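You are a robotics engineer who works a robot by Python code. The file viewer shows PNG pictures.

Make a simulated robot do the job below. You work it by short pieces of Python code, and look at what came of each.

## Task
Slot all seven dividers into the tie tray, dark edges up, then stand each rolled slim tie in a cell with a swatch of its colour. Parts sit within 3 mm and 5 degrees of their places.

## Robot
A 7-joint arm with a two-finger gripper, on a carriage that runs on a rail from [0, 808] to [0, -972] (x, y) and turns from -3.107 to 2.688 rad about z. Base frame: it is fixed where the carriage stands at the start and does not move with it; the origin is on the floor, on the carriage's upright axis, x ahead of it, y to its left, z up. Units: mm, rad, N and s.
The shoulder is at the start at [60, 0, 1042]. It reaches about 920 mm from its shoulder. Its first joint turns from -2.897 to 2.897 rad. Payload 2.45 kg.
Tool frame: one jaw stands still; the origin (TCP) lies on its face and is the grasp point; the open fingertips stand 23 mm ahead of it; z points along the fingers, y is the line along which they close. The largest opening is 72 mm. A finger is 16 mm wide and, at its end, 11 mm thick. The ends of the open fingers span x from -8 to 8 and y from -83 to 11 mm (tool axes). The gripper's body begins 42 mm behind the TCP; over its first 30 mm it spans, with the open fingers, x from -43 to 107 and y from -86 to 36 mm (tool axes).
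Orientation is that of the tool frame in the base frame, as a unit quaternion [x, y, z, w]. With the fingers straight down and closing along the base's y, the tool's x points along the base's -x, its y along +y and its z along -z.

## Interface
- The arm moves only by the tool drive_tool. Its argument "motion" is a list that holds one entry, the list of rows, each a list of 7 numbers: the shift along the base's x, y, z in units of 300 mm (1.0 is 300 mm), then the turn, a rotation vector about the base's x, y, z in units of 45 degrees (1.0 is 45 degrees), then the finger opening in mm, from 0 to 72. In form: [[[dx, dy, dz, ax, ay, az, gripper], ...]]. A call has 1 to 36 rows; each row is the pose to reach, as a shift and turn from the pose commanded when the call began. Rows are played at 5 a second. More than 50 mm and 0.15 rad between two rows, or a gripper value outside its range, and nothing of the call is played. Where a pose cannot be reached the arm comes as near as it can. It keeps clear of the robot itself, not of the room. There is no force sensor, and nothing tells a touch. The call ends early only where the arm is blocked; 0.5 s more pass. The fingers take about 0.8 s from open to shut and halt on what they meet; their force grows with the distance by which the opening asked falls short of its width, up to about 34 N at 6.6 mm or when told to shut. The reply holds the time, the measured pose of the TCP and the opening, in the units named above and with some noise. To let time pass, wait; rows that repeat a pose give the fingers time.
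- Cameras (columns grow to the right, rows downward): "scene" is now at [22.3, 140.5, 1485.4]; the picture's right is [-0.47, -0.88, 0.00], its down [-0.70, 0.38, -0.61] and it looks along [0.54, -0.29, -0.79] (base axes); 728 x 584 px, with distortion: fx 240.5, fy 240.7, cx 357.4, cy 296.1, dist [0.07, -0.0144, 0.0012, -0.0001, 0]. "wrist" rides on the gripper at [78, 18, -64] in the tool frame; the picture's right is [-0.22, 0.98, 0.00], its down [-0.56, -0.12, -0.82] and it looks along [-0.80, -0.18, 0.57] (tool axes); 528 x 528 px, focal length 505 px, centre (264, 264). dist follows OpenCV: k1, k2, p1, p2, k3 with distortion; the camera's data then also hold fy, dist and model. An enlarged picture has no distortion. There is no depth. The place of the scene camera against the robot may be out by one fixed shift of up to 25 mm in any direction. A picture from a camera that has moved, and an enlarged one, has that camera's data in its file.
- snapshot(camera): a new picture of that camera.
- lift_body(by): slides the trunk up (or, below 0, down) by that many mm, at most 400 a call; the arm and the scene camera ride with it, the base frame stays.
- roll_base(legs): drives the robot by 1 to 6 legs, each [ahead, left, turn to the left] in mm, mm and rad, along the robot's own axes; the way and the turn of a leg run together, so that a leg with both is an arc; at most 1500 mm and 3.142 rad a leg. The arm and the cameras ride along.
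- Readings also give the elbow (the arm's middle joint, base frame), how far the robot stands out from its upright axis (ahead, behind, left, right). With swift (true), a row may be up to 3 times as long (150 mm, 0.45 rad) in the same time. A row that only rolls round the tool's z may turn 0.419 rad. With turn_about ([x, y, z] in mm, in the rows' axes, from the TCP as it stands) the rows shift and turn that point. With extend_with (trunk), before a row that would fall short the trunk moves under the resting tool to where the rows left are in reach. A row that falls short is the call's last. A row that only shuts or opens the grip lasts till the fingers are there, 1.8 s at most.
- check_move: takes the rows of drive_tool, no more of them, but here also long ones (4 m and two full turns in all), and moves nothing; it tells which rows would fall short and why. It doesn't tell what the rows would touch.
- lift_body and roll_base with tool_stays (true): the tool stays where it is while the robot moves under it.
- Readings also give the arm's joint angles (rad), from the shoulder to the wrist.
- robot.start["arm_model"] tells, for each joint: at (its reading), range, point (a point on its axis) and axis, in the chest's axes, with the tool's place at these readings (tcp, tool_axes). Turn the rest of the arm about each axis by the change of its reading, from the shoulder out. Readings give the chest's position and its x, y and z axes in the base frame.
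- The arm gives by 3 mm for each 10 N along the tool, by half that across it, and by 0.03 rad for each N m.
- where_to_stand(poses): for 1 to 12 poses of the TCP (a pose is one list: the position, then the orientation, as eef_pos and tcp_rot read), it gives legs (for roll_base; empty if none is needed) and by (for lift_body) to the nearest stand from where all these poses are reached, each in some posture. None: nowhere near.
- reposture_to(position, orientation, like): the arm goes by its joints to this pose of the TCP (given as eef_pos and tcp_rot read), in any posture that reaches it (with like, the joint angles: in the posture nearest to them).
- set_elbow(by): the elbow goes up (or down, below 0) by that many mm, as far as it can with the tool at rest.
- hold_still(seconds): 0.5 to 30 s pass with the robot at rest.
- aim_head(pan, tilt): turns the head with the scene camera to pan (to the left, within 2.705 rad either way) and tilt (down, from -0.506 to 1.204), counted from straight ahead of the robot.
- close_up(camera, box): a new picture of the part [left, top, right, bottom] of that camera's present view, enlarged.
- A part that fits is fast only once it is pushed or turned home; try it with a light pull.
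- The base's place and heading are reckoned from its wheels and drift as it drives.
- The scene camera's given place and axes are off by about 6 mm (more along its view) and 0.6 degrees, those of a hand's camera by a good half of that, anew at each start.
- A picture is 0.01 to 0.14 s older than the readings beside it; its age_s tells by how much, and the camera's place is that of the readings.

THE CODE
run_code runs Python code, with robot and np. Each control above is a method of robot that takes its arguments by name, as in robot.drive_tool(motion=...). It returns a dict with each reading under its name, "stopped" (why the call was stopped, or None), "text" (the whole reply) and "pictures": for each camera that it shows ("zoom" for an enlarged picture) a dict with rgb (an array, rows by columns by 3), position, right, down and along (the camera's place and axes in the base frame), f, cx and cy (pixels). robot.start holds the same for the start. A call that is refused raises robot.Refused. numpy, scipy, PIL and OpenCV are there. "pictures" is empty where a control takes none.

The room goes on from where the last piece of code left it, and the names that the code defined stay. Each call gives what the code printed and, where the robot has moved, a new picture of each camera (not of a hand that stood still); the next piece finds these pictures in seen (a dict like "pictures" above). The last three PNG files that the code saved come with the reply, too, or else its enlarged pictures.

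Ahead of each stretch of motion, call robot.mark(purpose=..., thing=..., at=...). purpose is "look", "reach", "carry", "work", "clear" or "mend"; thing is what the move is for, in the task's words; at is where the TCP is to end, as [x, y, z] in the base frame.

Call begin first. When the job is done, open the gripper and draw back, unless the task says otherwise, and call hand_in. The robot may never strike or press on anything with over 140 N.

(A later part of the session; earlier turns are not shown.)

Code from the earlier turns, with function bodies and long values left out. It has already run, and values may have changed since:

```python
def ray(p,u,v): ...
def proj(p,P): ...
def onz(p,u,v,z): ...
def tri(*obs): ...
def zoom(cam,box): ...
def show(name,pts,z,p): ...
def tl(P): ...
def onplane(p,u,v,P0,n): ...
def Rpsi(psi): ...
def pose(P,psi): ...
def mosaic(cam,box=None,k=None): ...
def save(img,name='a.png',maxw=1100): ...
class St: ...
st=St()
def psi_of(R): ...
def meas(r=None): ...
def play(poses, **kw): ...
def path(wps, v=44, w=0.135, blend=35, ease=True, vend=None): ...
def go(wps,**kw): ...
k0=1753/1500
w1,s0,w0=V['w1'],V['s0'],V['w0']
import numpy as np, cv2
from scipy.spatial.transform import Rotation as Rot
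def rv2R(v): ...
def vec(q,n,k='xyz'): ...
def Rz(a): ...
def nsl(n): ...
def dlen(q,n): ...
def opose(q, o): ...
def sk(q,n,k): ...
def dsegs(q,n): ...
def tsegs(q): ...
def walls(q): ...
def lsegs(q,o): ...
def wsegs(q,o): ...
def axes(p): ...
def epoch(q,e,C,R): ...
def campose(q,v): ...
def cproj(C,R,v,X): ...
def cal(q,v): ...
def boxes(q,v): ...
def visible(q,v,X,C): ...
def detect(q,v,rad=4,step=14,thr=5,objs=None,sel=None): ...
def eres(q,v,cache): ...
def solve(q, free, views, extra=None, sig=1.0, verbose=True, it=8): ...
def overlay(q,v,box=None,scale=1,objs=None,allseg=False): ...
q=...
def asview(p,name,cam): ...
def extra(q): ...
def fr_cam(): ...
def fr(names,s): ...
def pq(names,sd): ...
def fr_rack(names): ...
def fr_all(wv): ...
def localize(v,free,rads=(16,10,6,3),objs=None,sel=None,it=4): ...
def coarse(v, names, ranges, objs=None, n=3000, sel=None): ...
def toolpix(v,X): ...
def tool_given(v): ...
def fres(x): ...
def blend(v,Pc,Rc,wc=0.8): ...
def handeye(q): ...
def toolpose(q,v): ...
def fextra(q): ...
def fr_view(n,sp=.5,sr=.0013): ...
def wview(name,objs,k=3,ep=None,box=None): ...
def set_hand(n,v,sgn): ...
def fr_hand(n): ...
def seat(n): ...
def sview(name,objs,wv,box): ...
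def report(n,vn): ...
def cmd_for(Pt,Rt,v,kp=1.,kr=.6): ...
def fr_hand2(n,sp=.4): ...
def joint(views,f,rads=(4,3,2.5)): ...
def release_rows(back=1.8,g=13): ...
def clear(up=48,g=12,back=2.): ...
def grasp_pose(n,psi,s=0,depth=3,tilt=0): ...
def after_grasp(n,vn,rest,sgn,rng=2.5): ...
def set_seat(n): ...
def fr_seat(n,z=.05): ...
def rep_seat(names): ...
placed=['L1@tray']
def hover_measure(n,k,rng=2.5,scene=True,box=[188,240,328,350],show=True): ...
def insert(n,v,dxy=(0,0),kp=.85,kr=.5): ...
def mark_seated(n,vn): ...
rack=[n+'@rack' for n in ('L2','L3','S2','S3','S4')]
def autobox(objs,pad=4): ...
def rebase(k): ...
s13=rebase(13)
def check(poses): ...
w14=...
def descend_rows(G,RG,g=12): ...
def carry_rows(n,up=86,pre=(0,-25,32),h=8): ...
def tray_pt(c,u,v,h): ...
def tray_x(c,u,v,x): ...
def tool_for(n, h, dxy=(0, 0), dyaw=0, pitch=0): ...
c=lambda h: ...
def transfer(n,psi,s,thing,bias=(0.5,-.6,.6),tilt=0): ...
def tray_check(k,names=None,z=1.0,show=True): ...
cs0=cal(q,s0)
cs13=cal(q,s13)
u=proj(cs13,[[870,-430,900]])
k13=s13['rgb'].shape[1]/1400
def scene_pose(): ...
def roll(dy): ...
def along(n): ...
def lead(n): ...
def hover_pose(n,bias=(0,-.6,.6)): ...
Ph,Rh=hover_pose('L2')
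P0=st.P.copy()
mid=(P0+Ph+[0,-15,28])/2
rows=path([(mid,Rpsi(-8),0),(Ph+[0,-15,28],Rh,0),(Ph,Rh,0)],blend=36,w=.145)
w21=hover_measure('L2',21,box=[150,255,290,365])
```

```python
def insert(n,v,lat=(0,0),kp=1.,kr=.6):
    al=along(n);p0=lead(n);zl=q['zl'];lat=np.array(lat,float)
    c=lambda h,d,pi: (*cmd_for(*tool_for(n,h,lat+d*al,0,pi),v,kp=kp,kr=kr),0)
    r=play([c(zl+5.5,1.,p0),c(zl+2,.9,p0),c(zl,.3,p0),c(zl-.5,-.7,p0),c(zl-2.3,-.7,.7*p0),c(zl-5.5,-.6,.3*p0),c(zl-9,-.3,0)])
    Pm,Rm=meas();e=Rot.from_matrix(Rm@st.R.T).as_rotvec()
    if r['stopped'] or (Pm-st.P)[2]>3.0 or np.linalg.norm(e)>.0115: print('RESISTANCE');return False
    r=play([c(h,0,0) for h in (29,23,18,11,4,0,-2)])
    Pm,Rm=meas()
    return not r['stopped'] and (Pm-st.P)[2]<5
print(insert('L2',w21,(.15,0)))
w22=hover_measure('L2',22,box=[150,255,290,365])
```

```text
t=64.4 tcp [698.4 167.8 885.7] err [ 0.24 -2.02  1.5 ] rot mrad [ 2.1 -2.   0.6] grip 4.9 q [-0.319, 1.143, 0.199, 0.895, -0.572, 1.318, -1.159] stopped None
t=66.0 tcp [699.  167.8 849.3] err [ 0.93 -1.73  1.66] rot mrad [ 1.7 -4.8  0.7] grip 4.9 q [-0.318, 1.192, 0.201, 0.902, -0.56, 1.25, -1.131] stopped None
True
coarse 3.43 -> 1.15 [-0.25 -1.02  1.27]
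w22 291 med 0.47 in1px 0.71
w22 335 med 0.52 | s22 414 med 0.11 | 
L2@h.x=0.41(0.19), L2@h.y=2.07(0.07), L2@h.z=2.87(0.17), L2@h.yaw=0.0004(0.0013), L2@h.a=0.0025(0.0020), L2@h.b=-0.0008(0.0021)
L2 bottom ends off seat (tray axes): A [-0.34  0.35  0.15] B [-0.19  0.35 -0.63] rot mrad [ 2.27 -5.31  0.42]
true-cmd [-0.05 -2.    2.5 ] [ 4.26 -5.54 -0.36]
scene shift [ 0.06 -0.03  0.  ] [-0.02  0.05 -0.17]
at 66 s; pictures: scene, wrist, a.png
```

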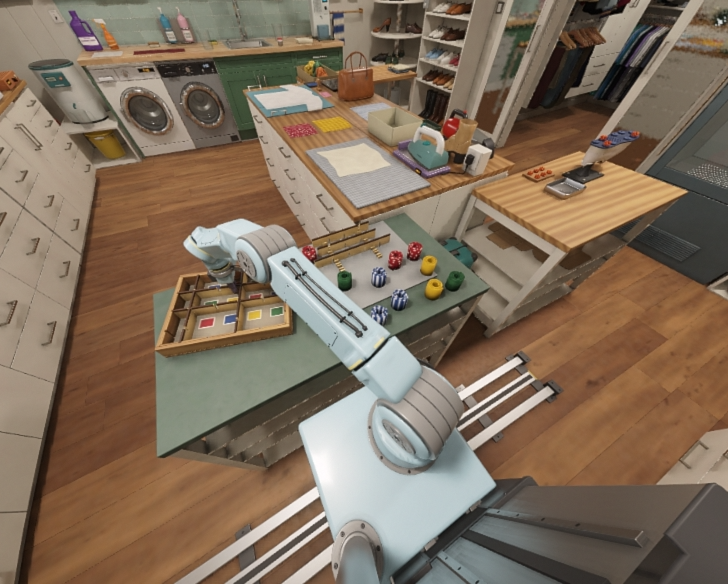

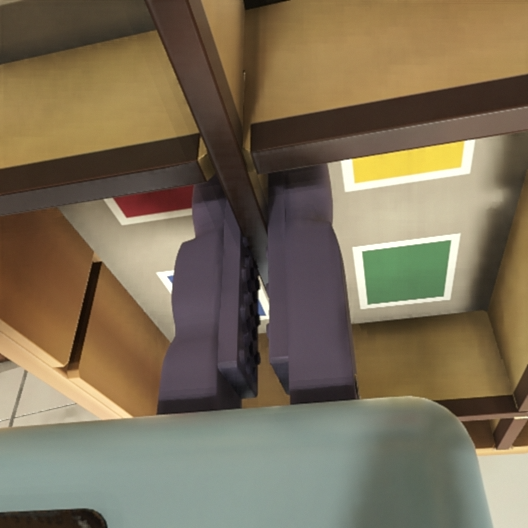

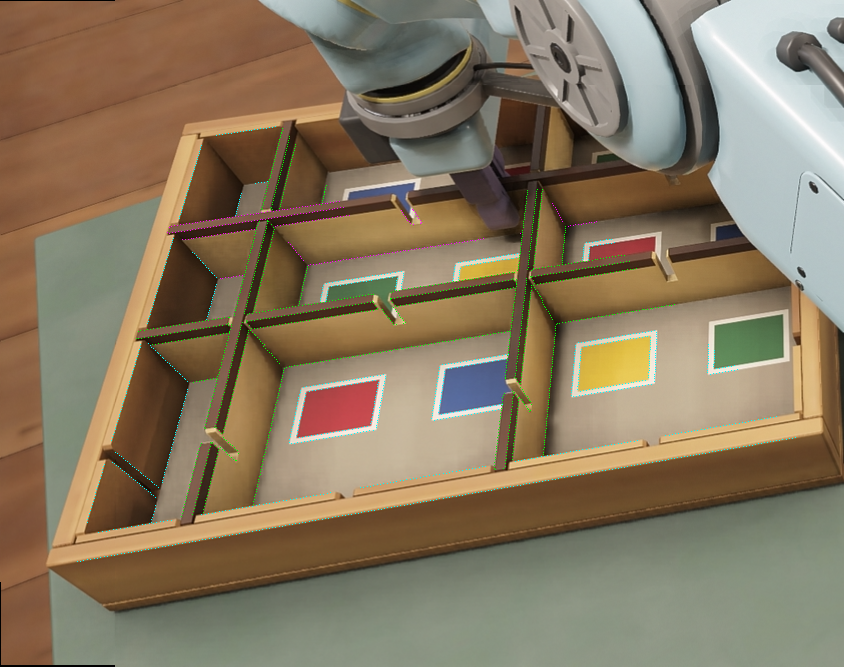

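```python
mark_seated('L2','w22')
G,RG=grasp_pose('S2',90,6)
print(check(path([(st.P+[0,0,60],st.R,12),(G+[0,0,70],RG,12),(G,RG,12),(G+[0,0,86],RG,12),([660,229,930],Rpsi(163.4),12),([660,229,848],Rpsi(163.4),12)],v=120,w=.4)))
r=transfer('S2',90,6,'third short divider',bias=(.4,-1.,.7))
rack.remove('S2@rack')
w23=after_grasp('S2','w23',rack,1)
s23=tray_check(23,show=False)
```

```text
True
t=66.6 tcp [699.3 167.5 848.9] err [ 1.23 -2.03  1.26] rot mrad [ 2.1 -2.   0.6] grip 12.0 q [-0.318, 1.194, 0.201, 0.904, -0.56, 1.246, -1.127] stopped None
t=71.4 tcp [ 744.3 -303.6  848.2] err [ 1.73 -2.26  1.01] rot mrad [1.4 4.2 5.7] grip 4.9 q [0.361, 1.292, 0.239, 0.681, -0.649, 1.408, -2.182] stopped None
coarse 3.22 -> 0.87 [-0.54 -0.34  0.62]
w23 94 med 0.50 in1px 0.72
expected in hand [-6.98  2.    2.83]
w23 16 med 0.16 in1px 0.75
S2@h.x=-6.98(0.50), S2@h.y=2.03(0.09), S2@h.z=2.81(0.25), S2@h.yaw=-0.0020(0.0016), S2@h.a=0.0019(0.0017), S2@h.b=0.0009(0.0036)
[-0.36 -0.33  0.61] [-0.33 -0.21  1.52]
s23 679 med 0.06 | 
L1 off [-0.01 -0.12  0.03] yaw/roll/pitch mrad [ 0.5  2.8 -0.2]
S1 off [-0.27  0.04  0.03] yaw/roll/pitch mrad [ 0.6 -3.6 -2.9]
S3 off [-0.46  0.15  0.25] yaw/roll/pitch mrad [ 0.5  1.4 -0.9]
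L2 off [-0.04  0.38 -0.08] yaw/roll/pitch mrad [0.1 0.1 0.5]
tray moved [-0.12  0.    0.    0.13]
at 71 s; pictures: scene, wrist, a.png
```

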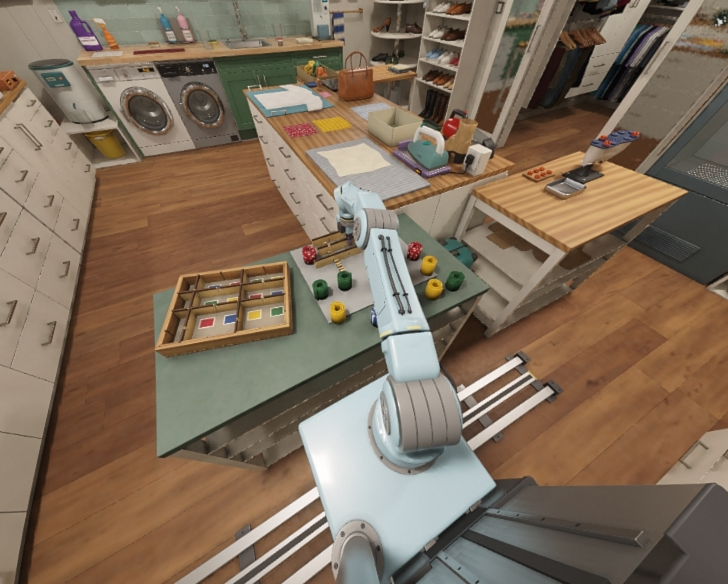

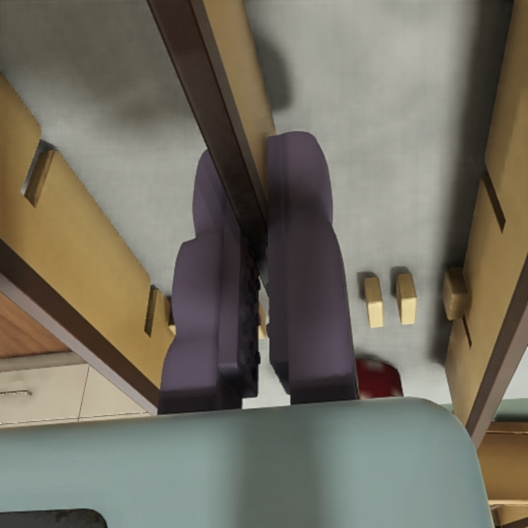

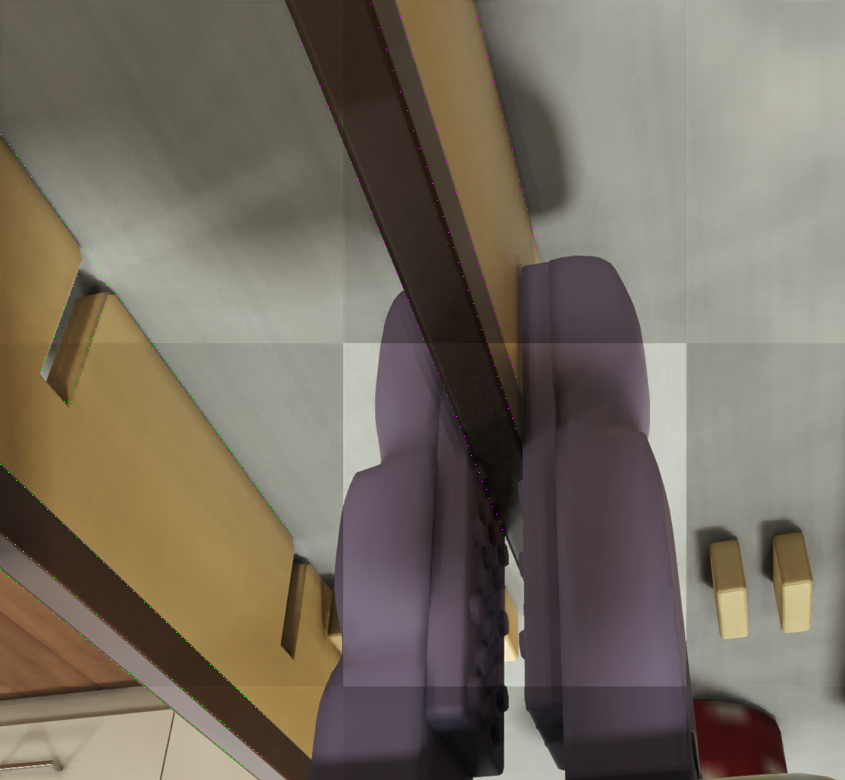

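```python
def carry(n,up=86,pre=(0,-20,28),bias=(.4,-1.9,.7),via=None):
    q[n+'@h.b']=0
    robot.mark(purpose='carry',thing=st.thing,at=tool_for(n,0)[0].tolist())
    Ph,Rh=hover_pose(n,bias);P0=st.P.copy()
    w=[(P0+[0,0,up],st.R,0)]
    if via is not None: w.append(((w[0][0]+Ph+pre)/2,Rpsi(via),0))
    rows=path(w+[(Ph+pre,Rh,0),(Ph,Rh,0)],blend=36,w=.145)
    assert check(rows)
    return play(rows)
r=carry('S2')
w24=hover_measure('S2',24,box=[150,245,290,365])
```

```text
t=75.3 tcp [663.5 225.1 903.2] err [ 1.89 -2.8  -0.27] rot mrad [-2.4 -0.2  2.3] grip 4.9 q [-0.318, 1.112, 0.445, 0.969, -0.84, 1.335, -2.505] stopped None
coarse 3.2 -> 1.0 [ 0.26 -1.09  1.42]
w24 364 med 0.47 in1px 0.75
w24 401 med 0.45 | s24 421 med 0.09 | 
S2@h.x=-7.02(0.21), S2@h.y=2.04(0.07), S2@h.z=2.85(0.18), S2@h.yaw=-0.0020(0.0013), S2@h.a=0.0005(0.0012), S2@h.b=-0.0018(0.0029)
S2 bottom ends off seat (tray axes): A [ 2.74 -1.53 50.45] B [ 2.63 -0.68 58.25] rot mrad [ -2.44 -28.91   3.13]
true-cmd [ 1.36 -3.23  1.46] [-1.41 -0.79  3.06]
scene shift [0.04 0.03 0.04] [ 0.05 -0.08 -0.04]
at 75 s; pictures: scene, wrist, a.png
```

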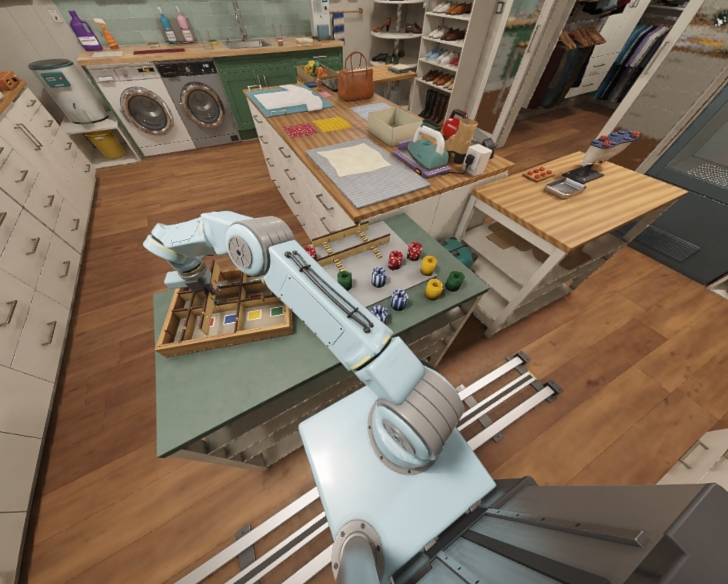

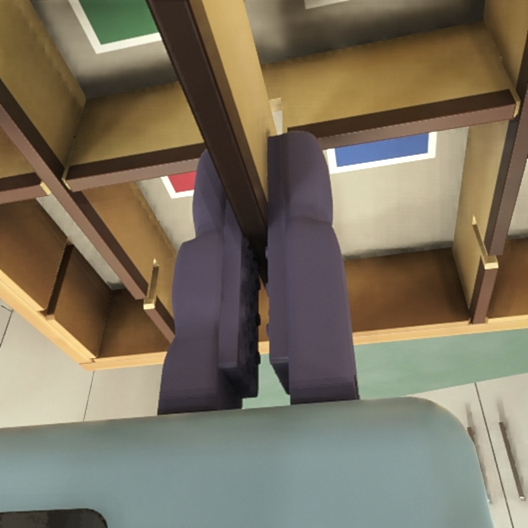

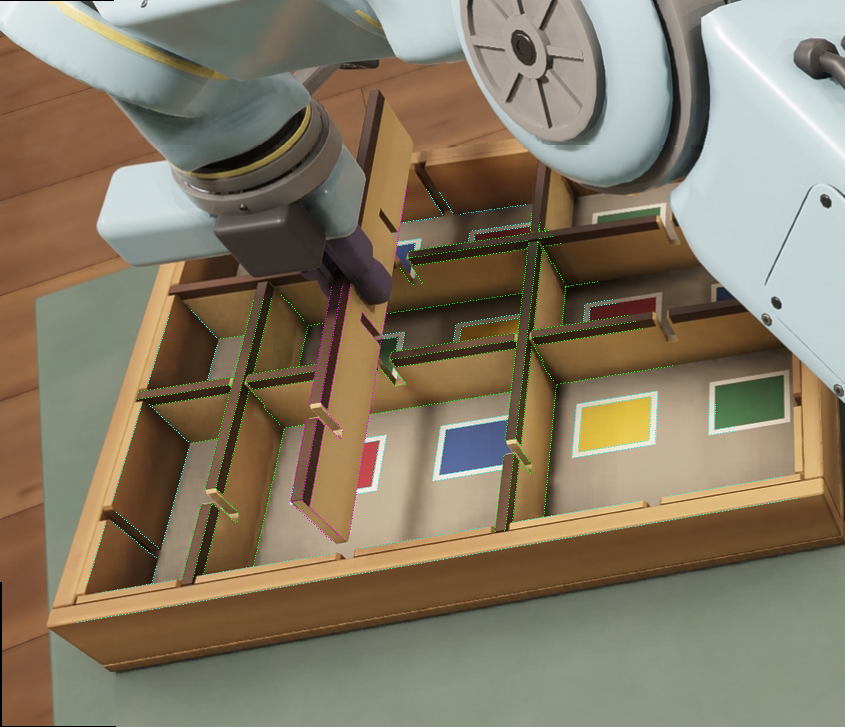

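```python
print(insert('S2',w24,(0,.05)))
w25=hover_measure('S2',25,box=[150,245,290,365])
```

```text
t=77.2 tcp [662.1 226.4 885.5] err [ 1.92 -3.01  2.01] rot mrad [ 3.4 -0.9  0.2] grip 4.9 q [-0.312, 1.143, 0.456, 0.965, -0.826, 1.318, -2.503] stopped None
t=78.8 tcp [661.9 227.6 850.4] err [ 1.43 -1.72  3.47] rot mrad [ 3.4 -0.9  0.2] grip 4.9 q [-0.302, 1.201, 0.483, 0.963, -0.862, 1.269, -2.461] stopped None
True
coarse 4.17 -> 1.5 [-0.1  -0.78  1.15]
w25 269 med 0.96 in1px 0.52
w25 309 med 0.53 | s25 333 med 0.14 | 
S2@h.x=-7.08(0.23), S2@h.y=2.02(0.07), S2@h.z=2.93(0.19), S2@h.yaw=-0.0022(0.0013), S2@h.a=0.0006(0.0013), S2@h.b=-0.0017(0.0033)
S2 bottom ends off seat (tray axes): A [-0.56  0.52 -0.28] B [-0.56  0.6   0.52] rot mrad [ 2.9  -2.97  0.31]
true-cmd [ 0.88 -2.65  3.51] [ 1.01 -4.18  2.38]
scene shift [0.01 0.03 0.03] [ 0.03 -0.08 -0.04]
at 79 s; pictures: scene, wrist, a.png
```

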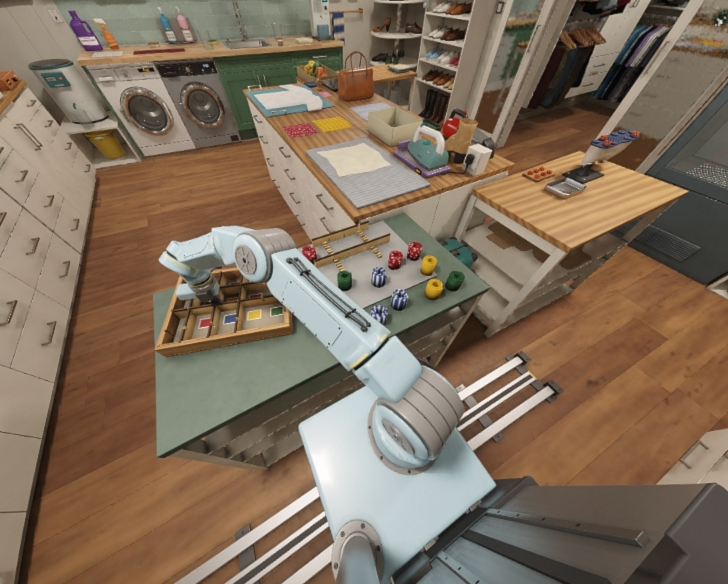

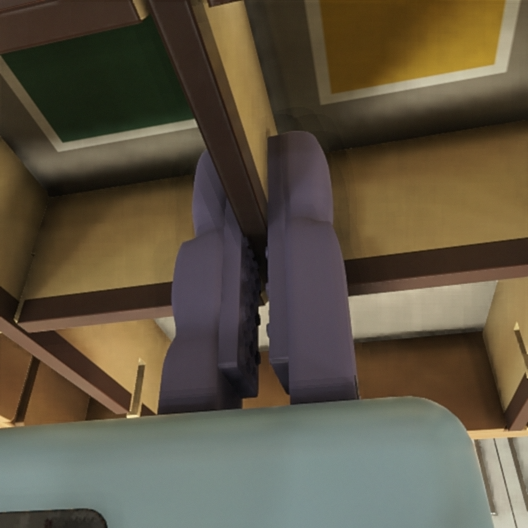

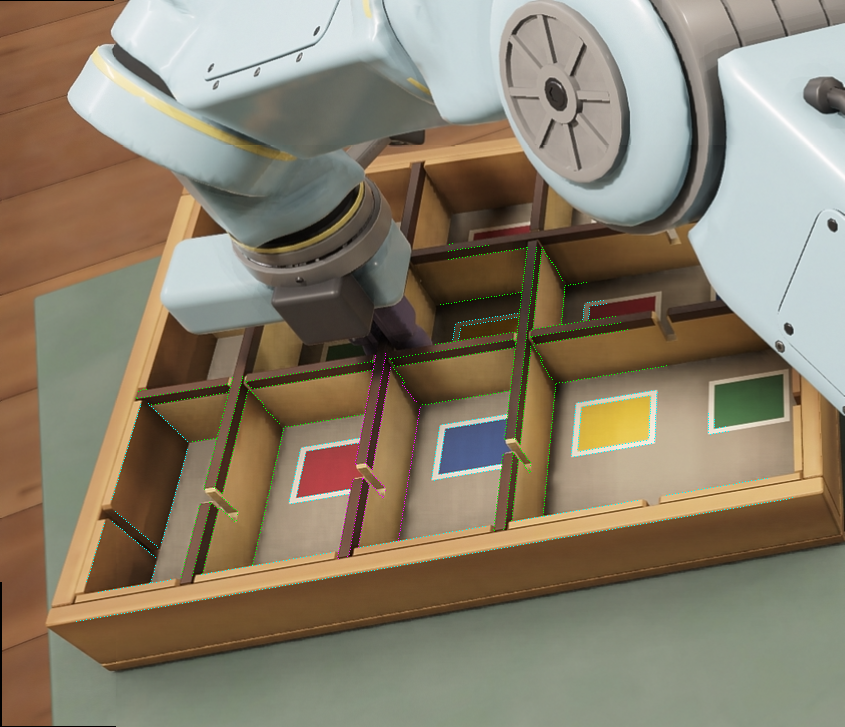

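```python
mark_seated('S2','w25')
Pb,Rb=clear(g=14)
r=go([(Pb+[0,0,4],Rb,14),(Pb+[0,0,62],Rb,14)],v=30)
def grasp_tilted(n,psi,s,tilt):
    P,R=opose(q,n+'@rack');T=Rot.from_euler('y',-tilt,degrees=True).as_matrix();piv=P+R@[s,0,-q['H']+5]
    Rt=T@Rpsi(psi);return piv+T@[0,0,q['H']-5-3]+Rt[:,1]*2.1,Rt
G,RG=grasp_tilted('S4',90,6,4.);print(G,G-RG[:,2]*181.6)
st.thing='fourth short divider';robot.mark(purpose='reach',thing=st.thing,at=G.tolist())
r=roll(-192)
bias=np.array([1.2,-2.3,.8]);a=RG[:,1];u=-RG[:,2]
rows=path([(G-bias+a*3+u*66+[-6,25,0],RG,14),(G-bias+a*3+u*37,RG,14)],blend=30,w=.145)
print(check(rows+descend_rows(G-bias,RG,14)+[(G-bias+u*k,RG,0) for k in (20,50,85)]))
if check(rows):
    r=play(rows)
    w26=wview('w26',rack)
    coarse(w26,['w26.x','w26.y','w26.z'],[3]*3);localize(w26,fr_view('w26',1.5,.003),rads=(6,4,3))
    P,R=toolpose(q,w26);print('true-cmd',P-st.P,Rot.from_matrix(R@st.R.T).as_rotvec()*1e3);save(overlay(q,w26,scale=.5))
```

```text
t=79.4 tcp [662.3 227.  847.6] err [ 1.83 -2.32  0.67] rot mrad [ 3.4 -0.9  0.2] grip 14.0 q [-0.302, 1.203, 0.482, 0.965, -0.862, 1.265, -2.459] stopped None
t=80.5 tcp [660.8 224.7 910.4] err [ 0.9  -2.7   1.47] rot mrad [ 3.4 -0.9  2.2] grip 14.0 q [-0.298, 1.11, 0.485, 0.963, -0.857, 1.37, -2.515] stopped None
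[ 800.05 -290.36  847.66] [ 787.38 -290.36 1028.82]
t 82.2 base [-0.1, -287.9, 1039.7] moved [  -0.4 -190.3    0. ] 0.0001 err [ 1.02 -2.06  0.67] [ 3.41 -0.94  2.13] None
True
t=85.7 tcp [ 792.8 -290.2  884.4] err [-0.48 -2.14  0.84] rot mrad [ 1.4 -2.3  1.5] grip 14.0 q [0.065, 1.279, 0.248, 0.59, -0.668, 1.442, -1.908] stopped None
coarse 4.23 -> 0.65 [ 0.02 -0.98  1.96]
w26 25 med 0.88 in1px 0.56
true-cmd [ 0.04 -2.03  1.43] [ 0.22 -0.18  1.89]
at 86 s; pictures: scene, wrist, a.png
```

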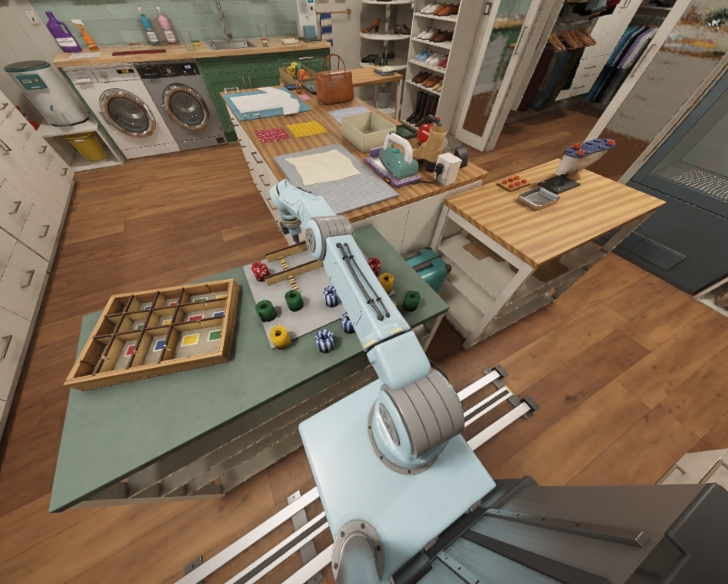

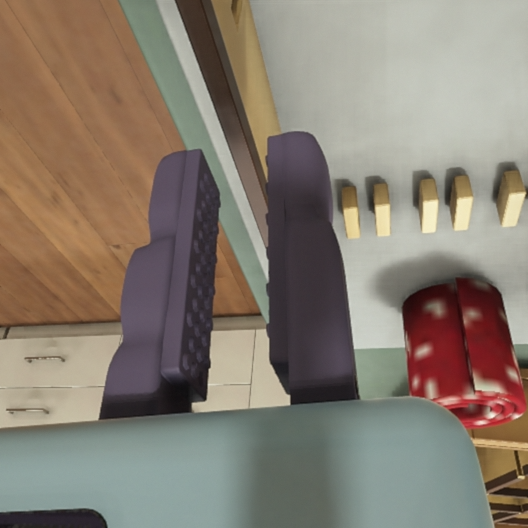

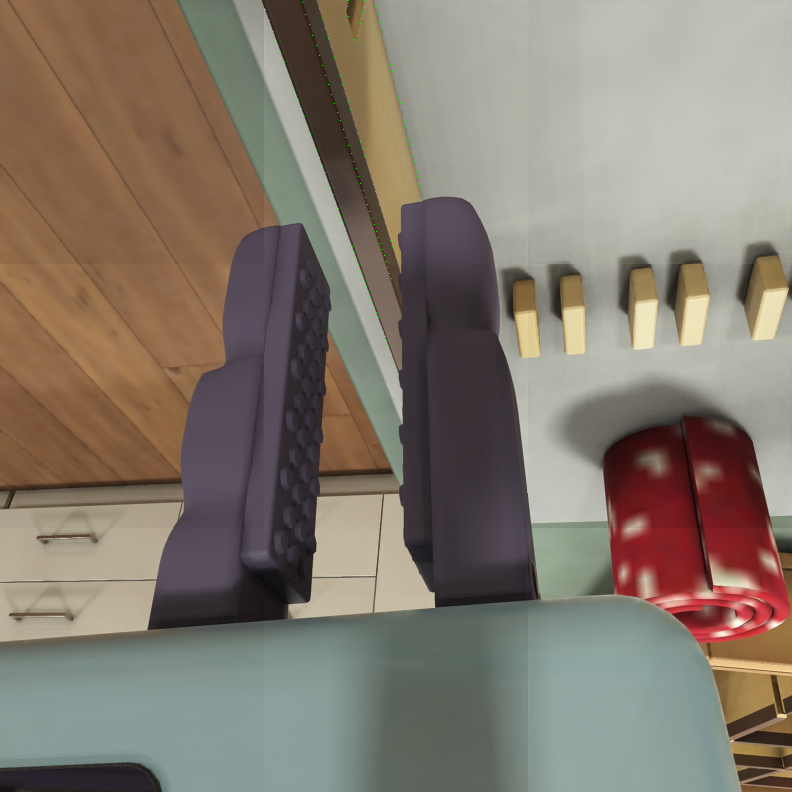

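```python
Gc=G-np.array([.2,-2.,1.1]);Rc=Rz(-.001)@RG
r=play(descend_rows(Gc,Rc,14))
rack.remove('S4@rack')
w27=wview('w27',['S4@h:w27'])
P,R=toolpose(q,w27);print(P,P-st.P)
q.update({'S4@h.x':(P[1]-q['S4@rack.y']),'S4@h.y':2.,'S4@h.z':850.8-P[2],'S4@h.yaw':np.pi,'S4@h.a':0,'S4@h.b':0})
print(vec(q,'S4@h'))
f=fr_hand('S4');f['S4@h.y']=(2.0,.1);f['S4@h.z']=(q['S4@h.z'],.5);f['S4@h.x']=(q['S4@h.x'],.7)
sd=localize(w27,f,rads=(14,8,5,3));pq(f,sd);save(overlay(q,w27,[300,0,1100,900],scale=.8))
```

```text
t=87.5 tcp [ 800.2 -288.5  847.6] err [ 0.35 -0.14  1.04] rot mrad [ 1.4 -2.3  2.5] grip 4.8 q [0.052, 1.375, 0.243, 0.489, -0.668, 1.445, -1.922] stopped None
[ 799.91 -289.18  847.26] [ 0.06 -0.82  0.7 ]
[7.18 2.   3.54]
w27 26 med 0.37 in1px 0.85
S4@h.x=7.08(0.25), S4@h.y=1.94(0.07), S4@h.z=3.18(0.24), S4@h.yaw=3.1404(0.0018), S4@h.a=-0.0042(0.0015), S4@h.b=-0.0014(0.0037)
at 88 s; pictures: scene, wrist, a.png
```

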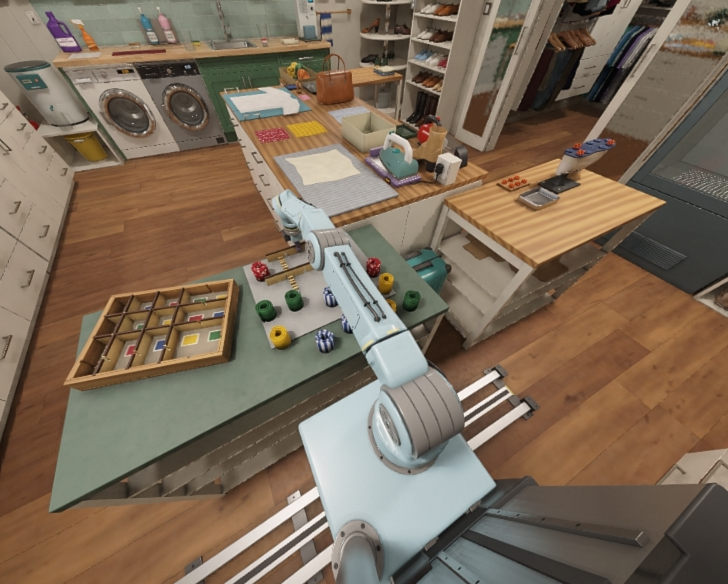

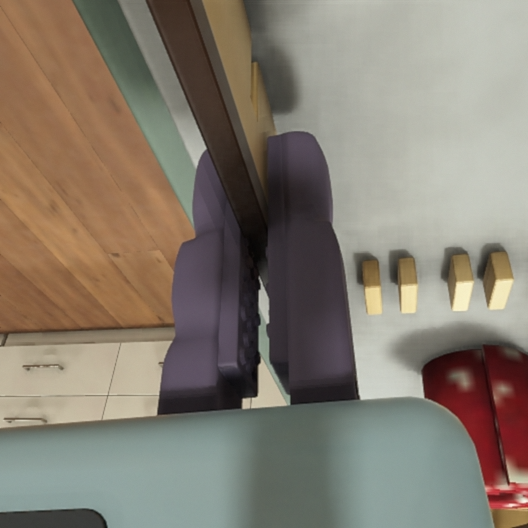

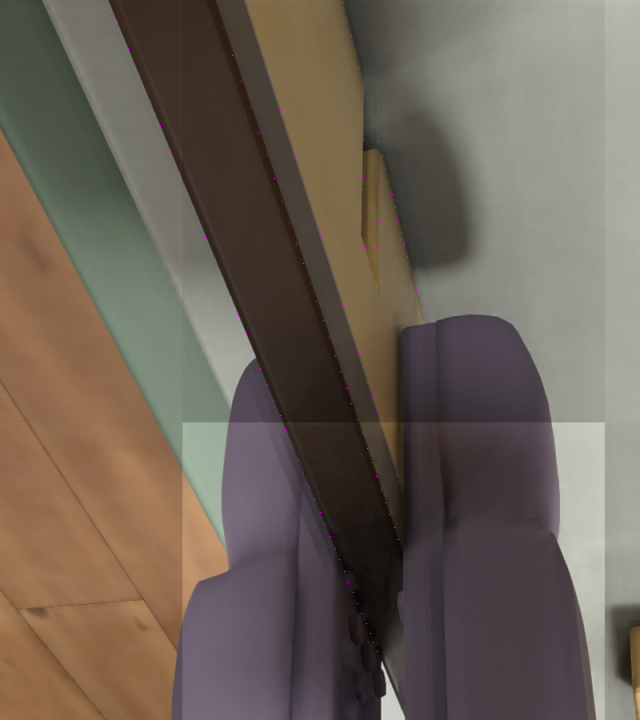

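```python
def carry(n,up=86,pre=(0,-20,28),bias=(.4,-1.9,.7),via=None):
    q[n+'@h.b']=0
    robot.mark(purpose='carry',thing=st.thing,at=tool_for(n,0)[0].tolist())
    Ph,Rh=hover_pose(n,bias);P0=st.P.copy()
    w=[(P0-st.R[:,2]*up,st.R,0)]
    if via is not None: w.append(((w[0][0]+Ph+pre)/2,Rpsi(via),0))
    rows=path(w+[(Ph+pre,Rh,0),(Ph,Rh,0)],blend=36,w=.145)
    assert check(rows)
    return play(rows)
r=carry('S4',bias=(.6,-2.2,.9))
w28=hover_measure('S4',28,box=[120,265,260,385])
```

```text
t=91.6 tcp [622.2  90.6 903.7] err [ 1.17 -1.55  0.79] rot mrad [-1.5  6.6  1.1] grip 4.8 q [-0.639, 1.059, -0.093, 1.009, -0.271, 1.248, 0.497] stopped None
coarse 1.88 -> 1.23 [-0.4   0.16  0.16]
w28 330 med 0.36 in1px 0.88
w28 371 med 0.37 | s28 227 med 0.21 | 
S4@h.x=7.15(0.15), S4@h.y=1.95(0.06), S4@h.z=3.09(0.18), S4@h.yaw=3.1418(0.0012), S4@h.a=-0.0024(0.0013), S4@h.b=-0.0002(0.0023)
S4 bottom ends off seat (tray axes): A [ 0.58  0.6  50.46] B [ 0.52  1.31 56.  ] rot mrad [ -0.35 -20.55   2.61]
true-cmd [ 0.44 -1.12  0.63] [-0.42  6.01  1.17]
scene shift [0.05 0.06 0.02] [ 0.03 -0.1  -0.06]
at 92 s; pictures: scene, wrist, a.png
```

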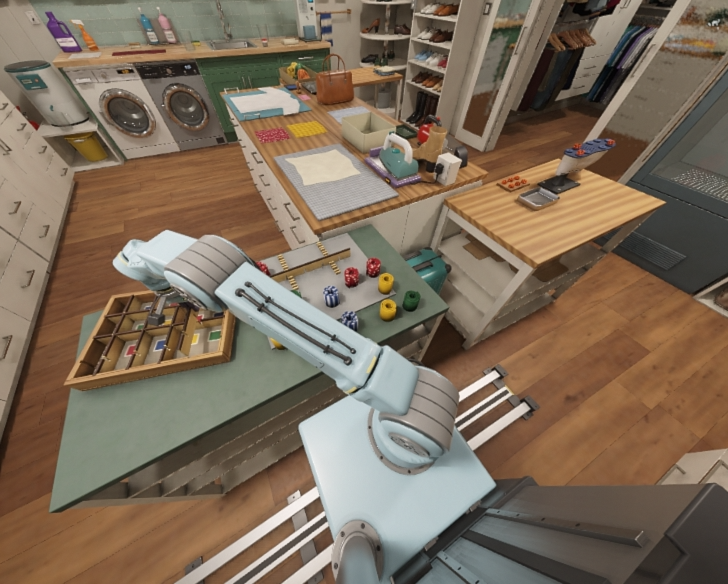

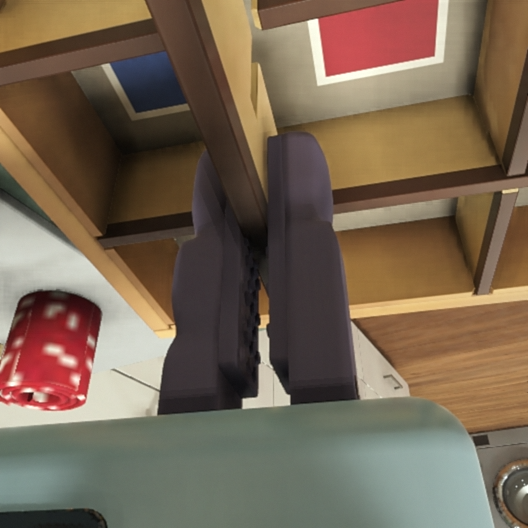

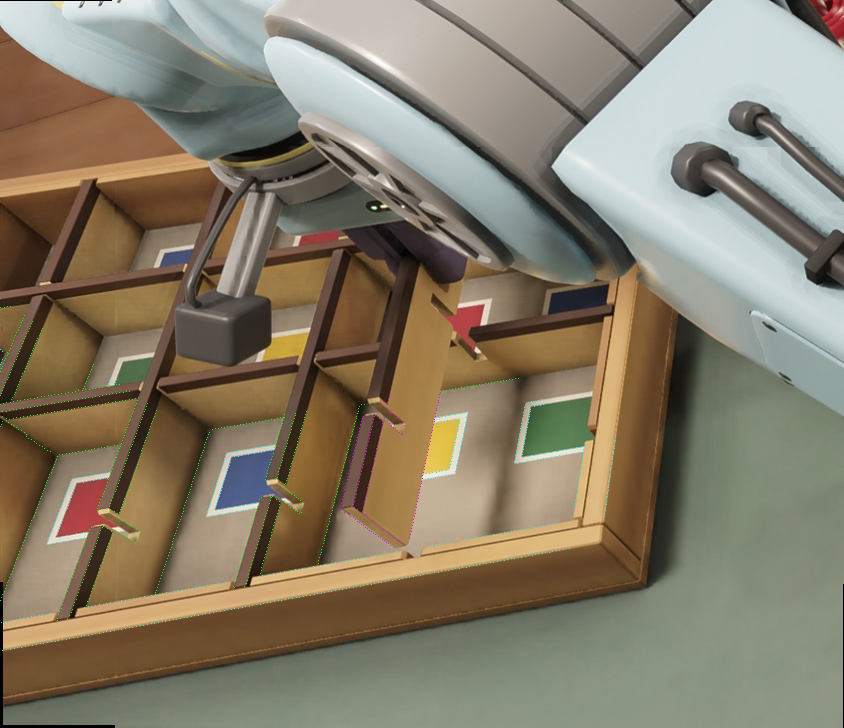

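```python
print(insert('S4',w28,(0,.1)))
w29=hover_measure('S4',29,box=[120,265,260,385])
```

```text
t=93.2 tcp [621.   89.5 884.6] err [ 0.23 -1.8   0.5 ] rot mrad [ 0.4 -2.4  1.2] grip 4.8 q [-0.632, 1.084, -0.084, 1.016, -0.255, 1.218, 0.503] stopped None
t=94.9 tcp [622.2  89.8 849.4] err [ 1.14 -1.41  1.86] rot mrad [1.  1.5 3.2] grip 4.8 q [-0.627, 1.138, -0.075, 1.009, -0.234, 1.162, 0.518] stopped None
True
coarse 3.6 -> 1.46 [-0.47  0.09  0.87]
w29 239 med 0.58 in1px 0.70
w29 265 med 0.42 | s29 198 med 0.18 | 
S4@h.x=7.35(0.17), S4@h.y=1.94(0.07), S4@h.z=3.06(0.19), S4@h.yaw=3.1404(0.0013), S4@h.a=-0.0031(0.0018), S4@h.b=0.0052(0.0028)
S4 bottom ends off seat (tray axes): A [-0.65 -0.27  1.02] B [-0.66  0.64 -0.64] rot mrad [4.29 6.16 3.38]
true-cmd [ 0.23 -1.13  2.85] [4.69 2.87 5.45]
scene shift [-0.    0.03  0.  ] [ 0.04 -0.05 -0.06]
at 95 s; pictures: scene, wrist, a.png
```

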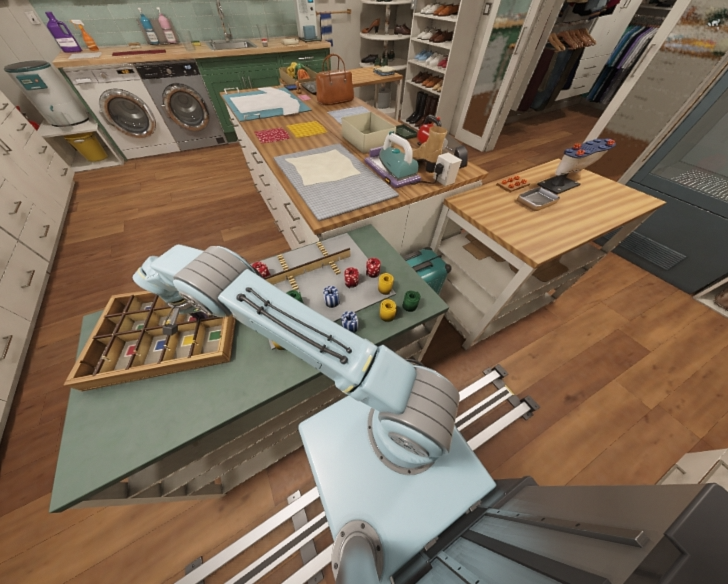

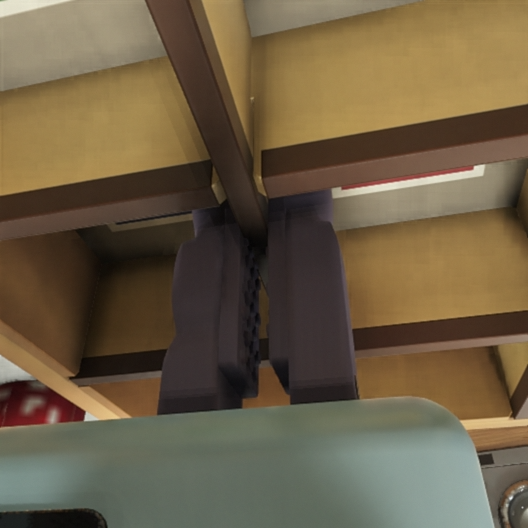

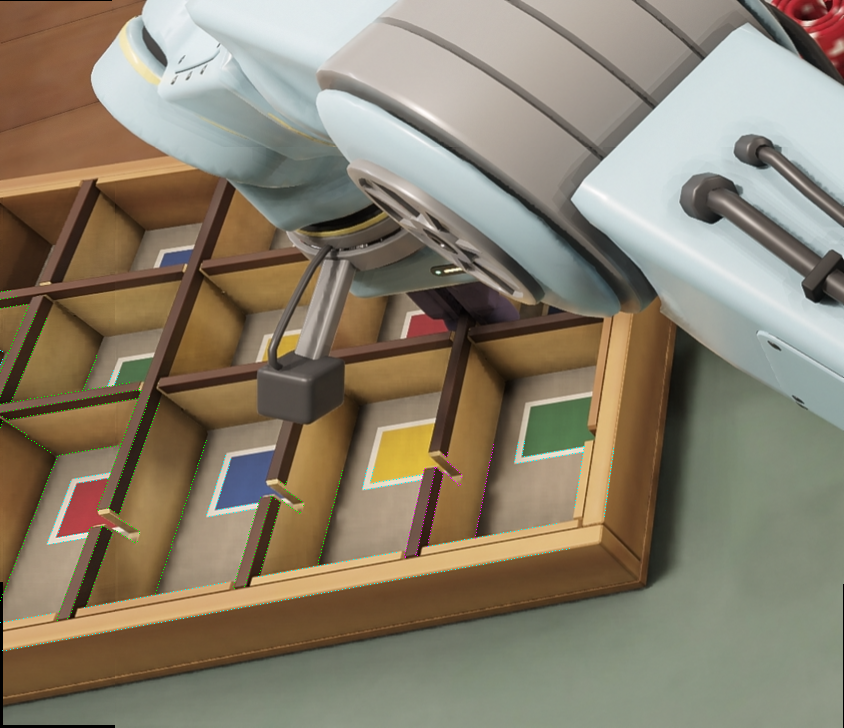

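```python
mark_seated('S4','w29')
r=transfer('L3',-90,0,'third long divider',bias=(.5,-1.2,.8))
rack.remove('L3@rack')
w30=wview('w30',['L3@h:w30'])
P,R=toolpose(q,w30);print(P,P-st.P)
set_hand('L3',w30,1);q['L3@h.y']=2.;print(vec(q,'L3@h'))
f=fr_hand('L3');f['L3@h.y']=(2.0,.1);f['L3@h.z']=(q['L3@h.z'],.5);f['L3@h.x']=(q['L3@h.x'],.7)
sd=localize(w30,f,rads=(14,8,5,3));pq(f,sd);save(overlay(q,w30,[300,0,1100,900],scale=.6))
s30=tray_check(30,z=.6)
```

```text
t=95.5 tcp [621.4  90.9 847.9] err [ 0.34 -0.31  0.36] rot mrad [-6.6  4.7  1.2] grip 12.0 q [-0.628, 1.145, -0.079, 1.0, -0.239, 1.176, 0.517] stopped None
t=100.2 tcp [ 687.4 -298.1  848.1] err [ 0.75 -2.84  1.01] rot mrad [4.2 4.2 2.8] grip 4.8 q [-0.171, 1.042, -0.346, 1.306, 0.127, 1.014, 1.019] stopped None
[ 686.89 -296.99  847.65] [ 0.23 -1.74  0.56]
[0.55 2.   3.24]
w30 23 med 0.22 in1px 0.96
L3@h.x=0.87(0.26), L3@h.y=1.99(0.07), L3@h.z=3.15(0.26), L3@h.yaw=-0.0020(0.0017), L3@h.a=0.0025(0.0018), L3@h.b=0.0007(0.0036)
s30 835 med 0.09 | 
L1 off [-0.07  0.12 -0.13] yaw/roll/pitch mrad [ 1.   1.8 -0.7]
S1 off [-0.12  0.01 -0.  ] yaw/roll/pitch mrad [ 0.7 -1.2 -2.3]
S3 off [-0.29  0.09  0.13] yaw/roll/pitch mrad [ 0.5  0.5 -1.1]
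L2 off [-0.05  0.15 -0.1 ] yaw/roll/pitch mrad [ 0.5  1.1 -0.7]
S2 off [-0.74  0.13  0.28] yaw/roll/pitch mrad [-0.3  4.5 -0.2]
S4 off [ 0.09 -0.09 -0.18] yaw/roll/pitch mrad [-0.1 -3.3 -0.1]
tray moved [-0.12 -0.09  0.    0.03]
at 100 s; pictures: scene, wrist, a.png, b.png
```

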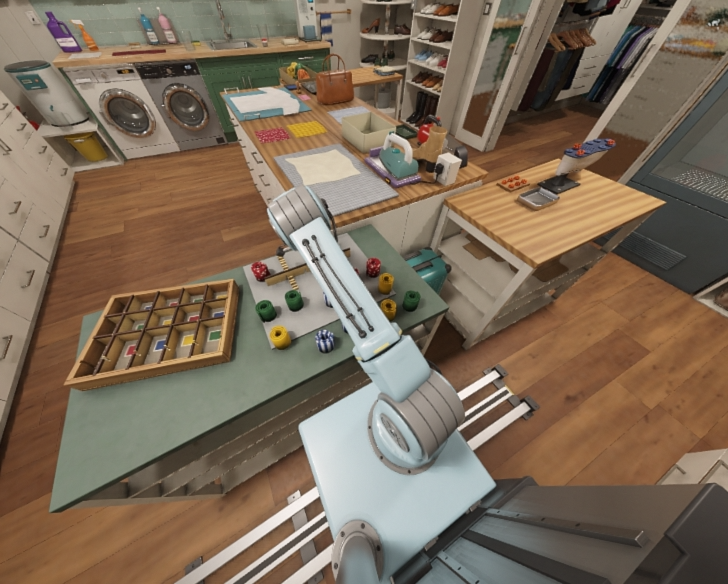

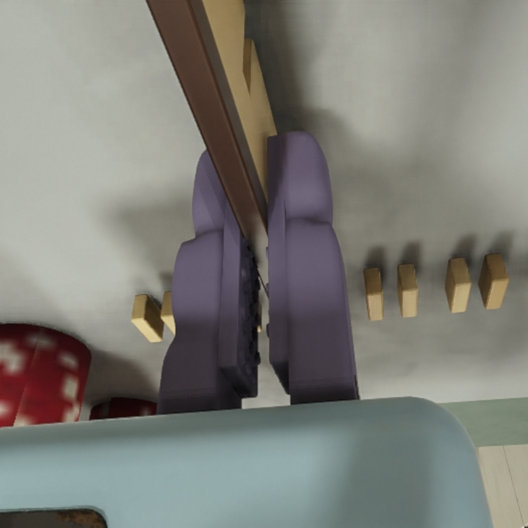

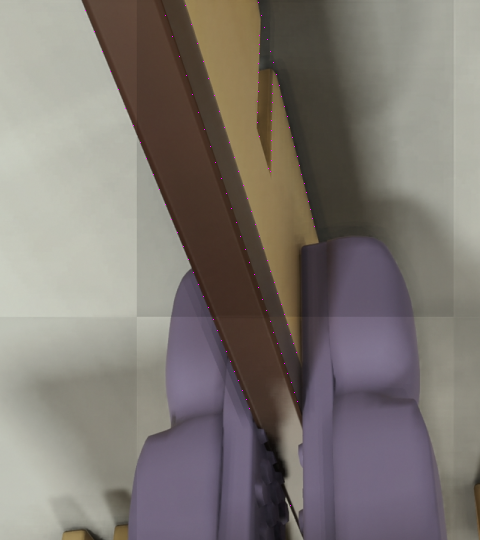

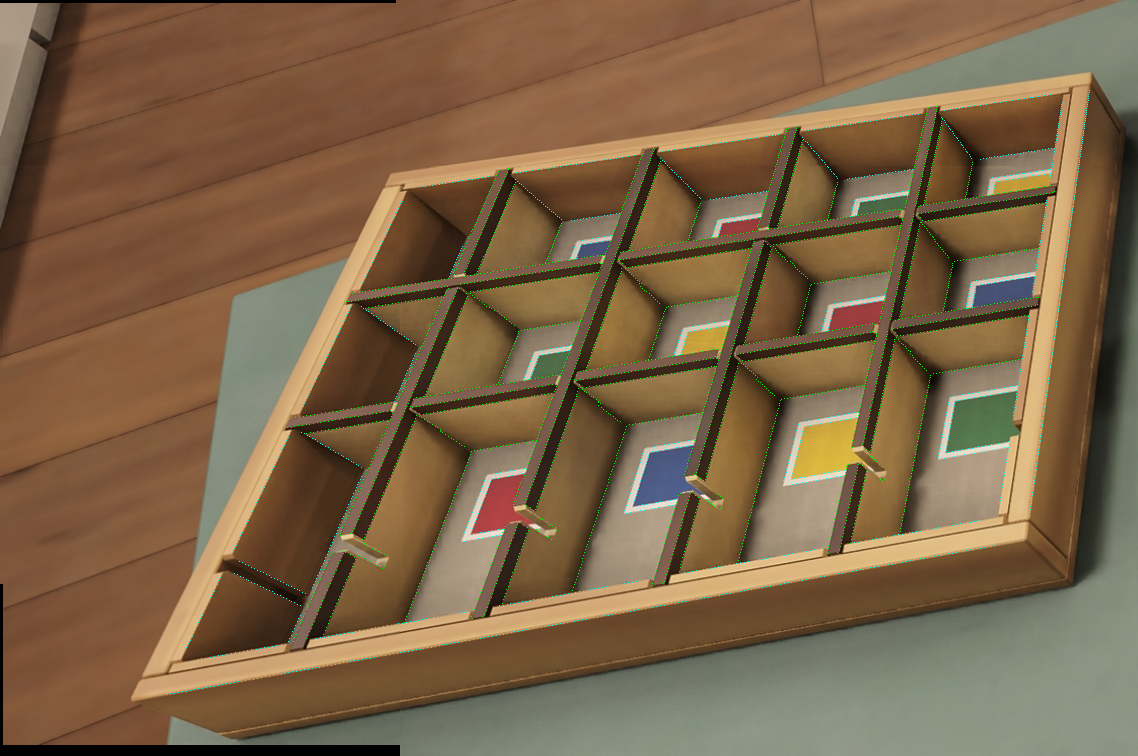

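```python
q['L3@h.b']=0
robot.mark(purpose='carry',thing=st.thing,at=tool_for('L3',0)[0].tolist())
r=go([(st.P+[0,0,86],st.R,0)],v=36)
r=roll(290)
Ph,Rh=hover_pose('L3',(.7,-1.8,.8));P0=st.P.copy()
mid=(P0+Ph+[0,-10,28])/2
rows=path([(mid,Rpsi(-8),0),(Ph+[0,-10,28],Rh,0),(Ph,Rh,0)],blend=36,w=.145)
assert check(rows)
r=play(rows)
w31=hover_measure('L3',31,box=[185,250,328,350])
```

```text
t=101.4 tcp [ 687.5 -298.2  933.7] err [ 0.85 -2.94  0.61] rot mrad [4.2 4.2 5.7] grip 4.8 q [-0.188, 0.918, -0.382, 1.283, 0.035, 1.189, 0.99] stopped None
t 103.5 base [-0.2, 2.1, 1041.0] moved [  0.6 290.8   0.1] -0.0001 err [-0.13 -3.15 -0.99] [4.24 4.24 2.96] None
t=109.1 tcp [556.5 208.7 905.2] err [-1.44 -1.82  2.36] rot mrad [-5.9 -1.8  3.5] grip 4.8 q [-0.197, 0.773, 0.304, 1.7, -0.572, 0.859, -0.833] stopped None
coarse 3.63 -> 0.98 [ 0.38 -0.96 -0.04]
w31 408 med 0.37 in1px 0.81
w31 448 med 0.35 | s31 233 med 0.11 | 
L3@h.x=0.80(0.14), L3@h.y=2.02(0.06), L3@h.z=3.11(0.16), L3@h.yaw=-0.0011(0.0012), L3@h.a=0.0025(0.0014), L3@h.b=0.0038(0.0020)
L3 bottom ends off seat (tray axes): A [-1.33 -2.46 49.95] B [ 0.31 -2.37 57.53] rot mrad [-22.11  -5.33   4.84]
true-cmd [-0.36 -2.67  1.  ] [-6.79 -3.52  3.96]
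scene shift [ 0.02 -0.05  0.  ] [-0.07 -0.04 -0.06]
at 109 s; pictures: scene, wrist, a.png
```

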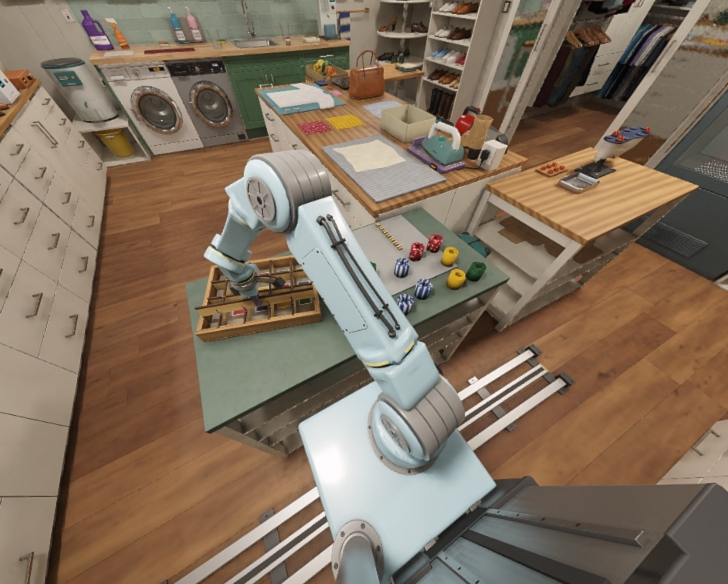

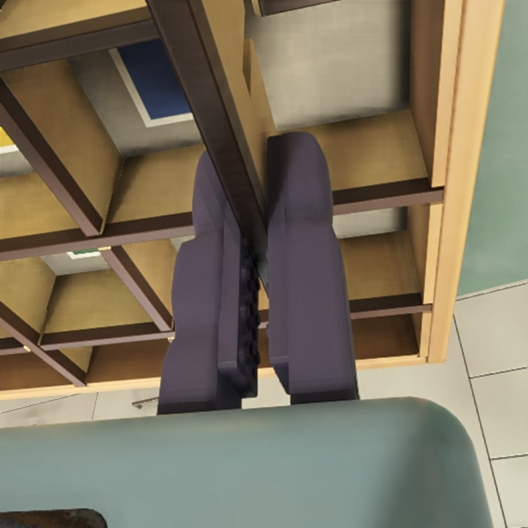

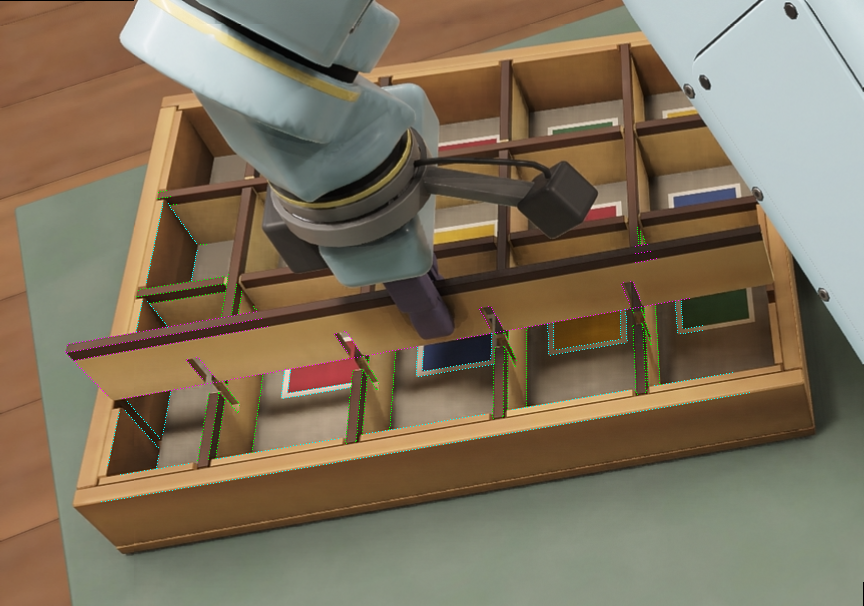

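```python
q['L3@h.b']=.002
print(insert('L3',w31,(-.1,0)))
w32=hover_measure('L3',32,box=[185,250,328,350])
```

```text
t=110.9 tcp [558.6 208.  884.1] err [-0.47 -4.1   0.39] rot mrad [-1.3 -3.9  6.7] grip 4.8 q [-0.187, 0.806, 0.307, 1.709, -0.559, 0.794, -0.812] stopped None
t=112.6 tcp [558.9 209.3 850.1] err [-0.09 -2.51  2.95] rot mrad [-4.1 -3.5  6.7] grip 4.8 q [-0.204, 0.867, 0.283, 1.71, -0.564, 0.719, -0.77] stopped None
True
coarse 3.36 -> 1.24 [-0.69 -0.97  1.09]
w32 279 med 0.59 in1px 0.65
w32 311 med 0.61 | s32 162 med 0.11 | 
L3@h.x=0.86(0.20), L3@h.y=2.02(0.07), L3@h.z=2.97(0.19), L3@h.yaw=-0.0010(0.0015), L3@h.a=0.0038(0.0020), L3@h.b=0.0007(0.0026)
L3 bottom ends off seat (tray axes): A [-0.57 -0.52  0.07] B [ 0.52 -0.52 -0.03] rot mrad [ 0.28 -1.42  3.18]
true-cmd [-0.48 -3.13  3.16] [-2.65 -2.74  5.5 ]
scene shift [ 0.01  0.   -0.  ] [-0.02 -0.01 -0.06]
at 113 s; pictures: scene, wrist, a.png
```

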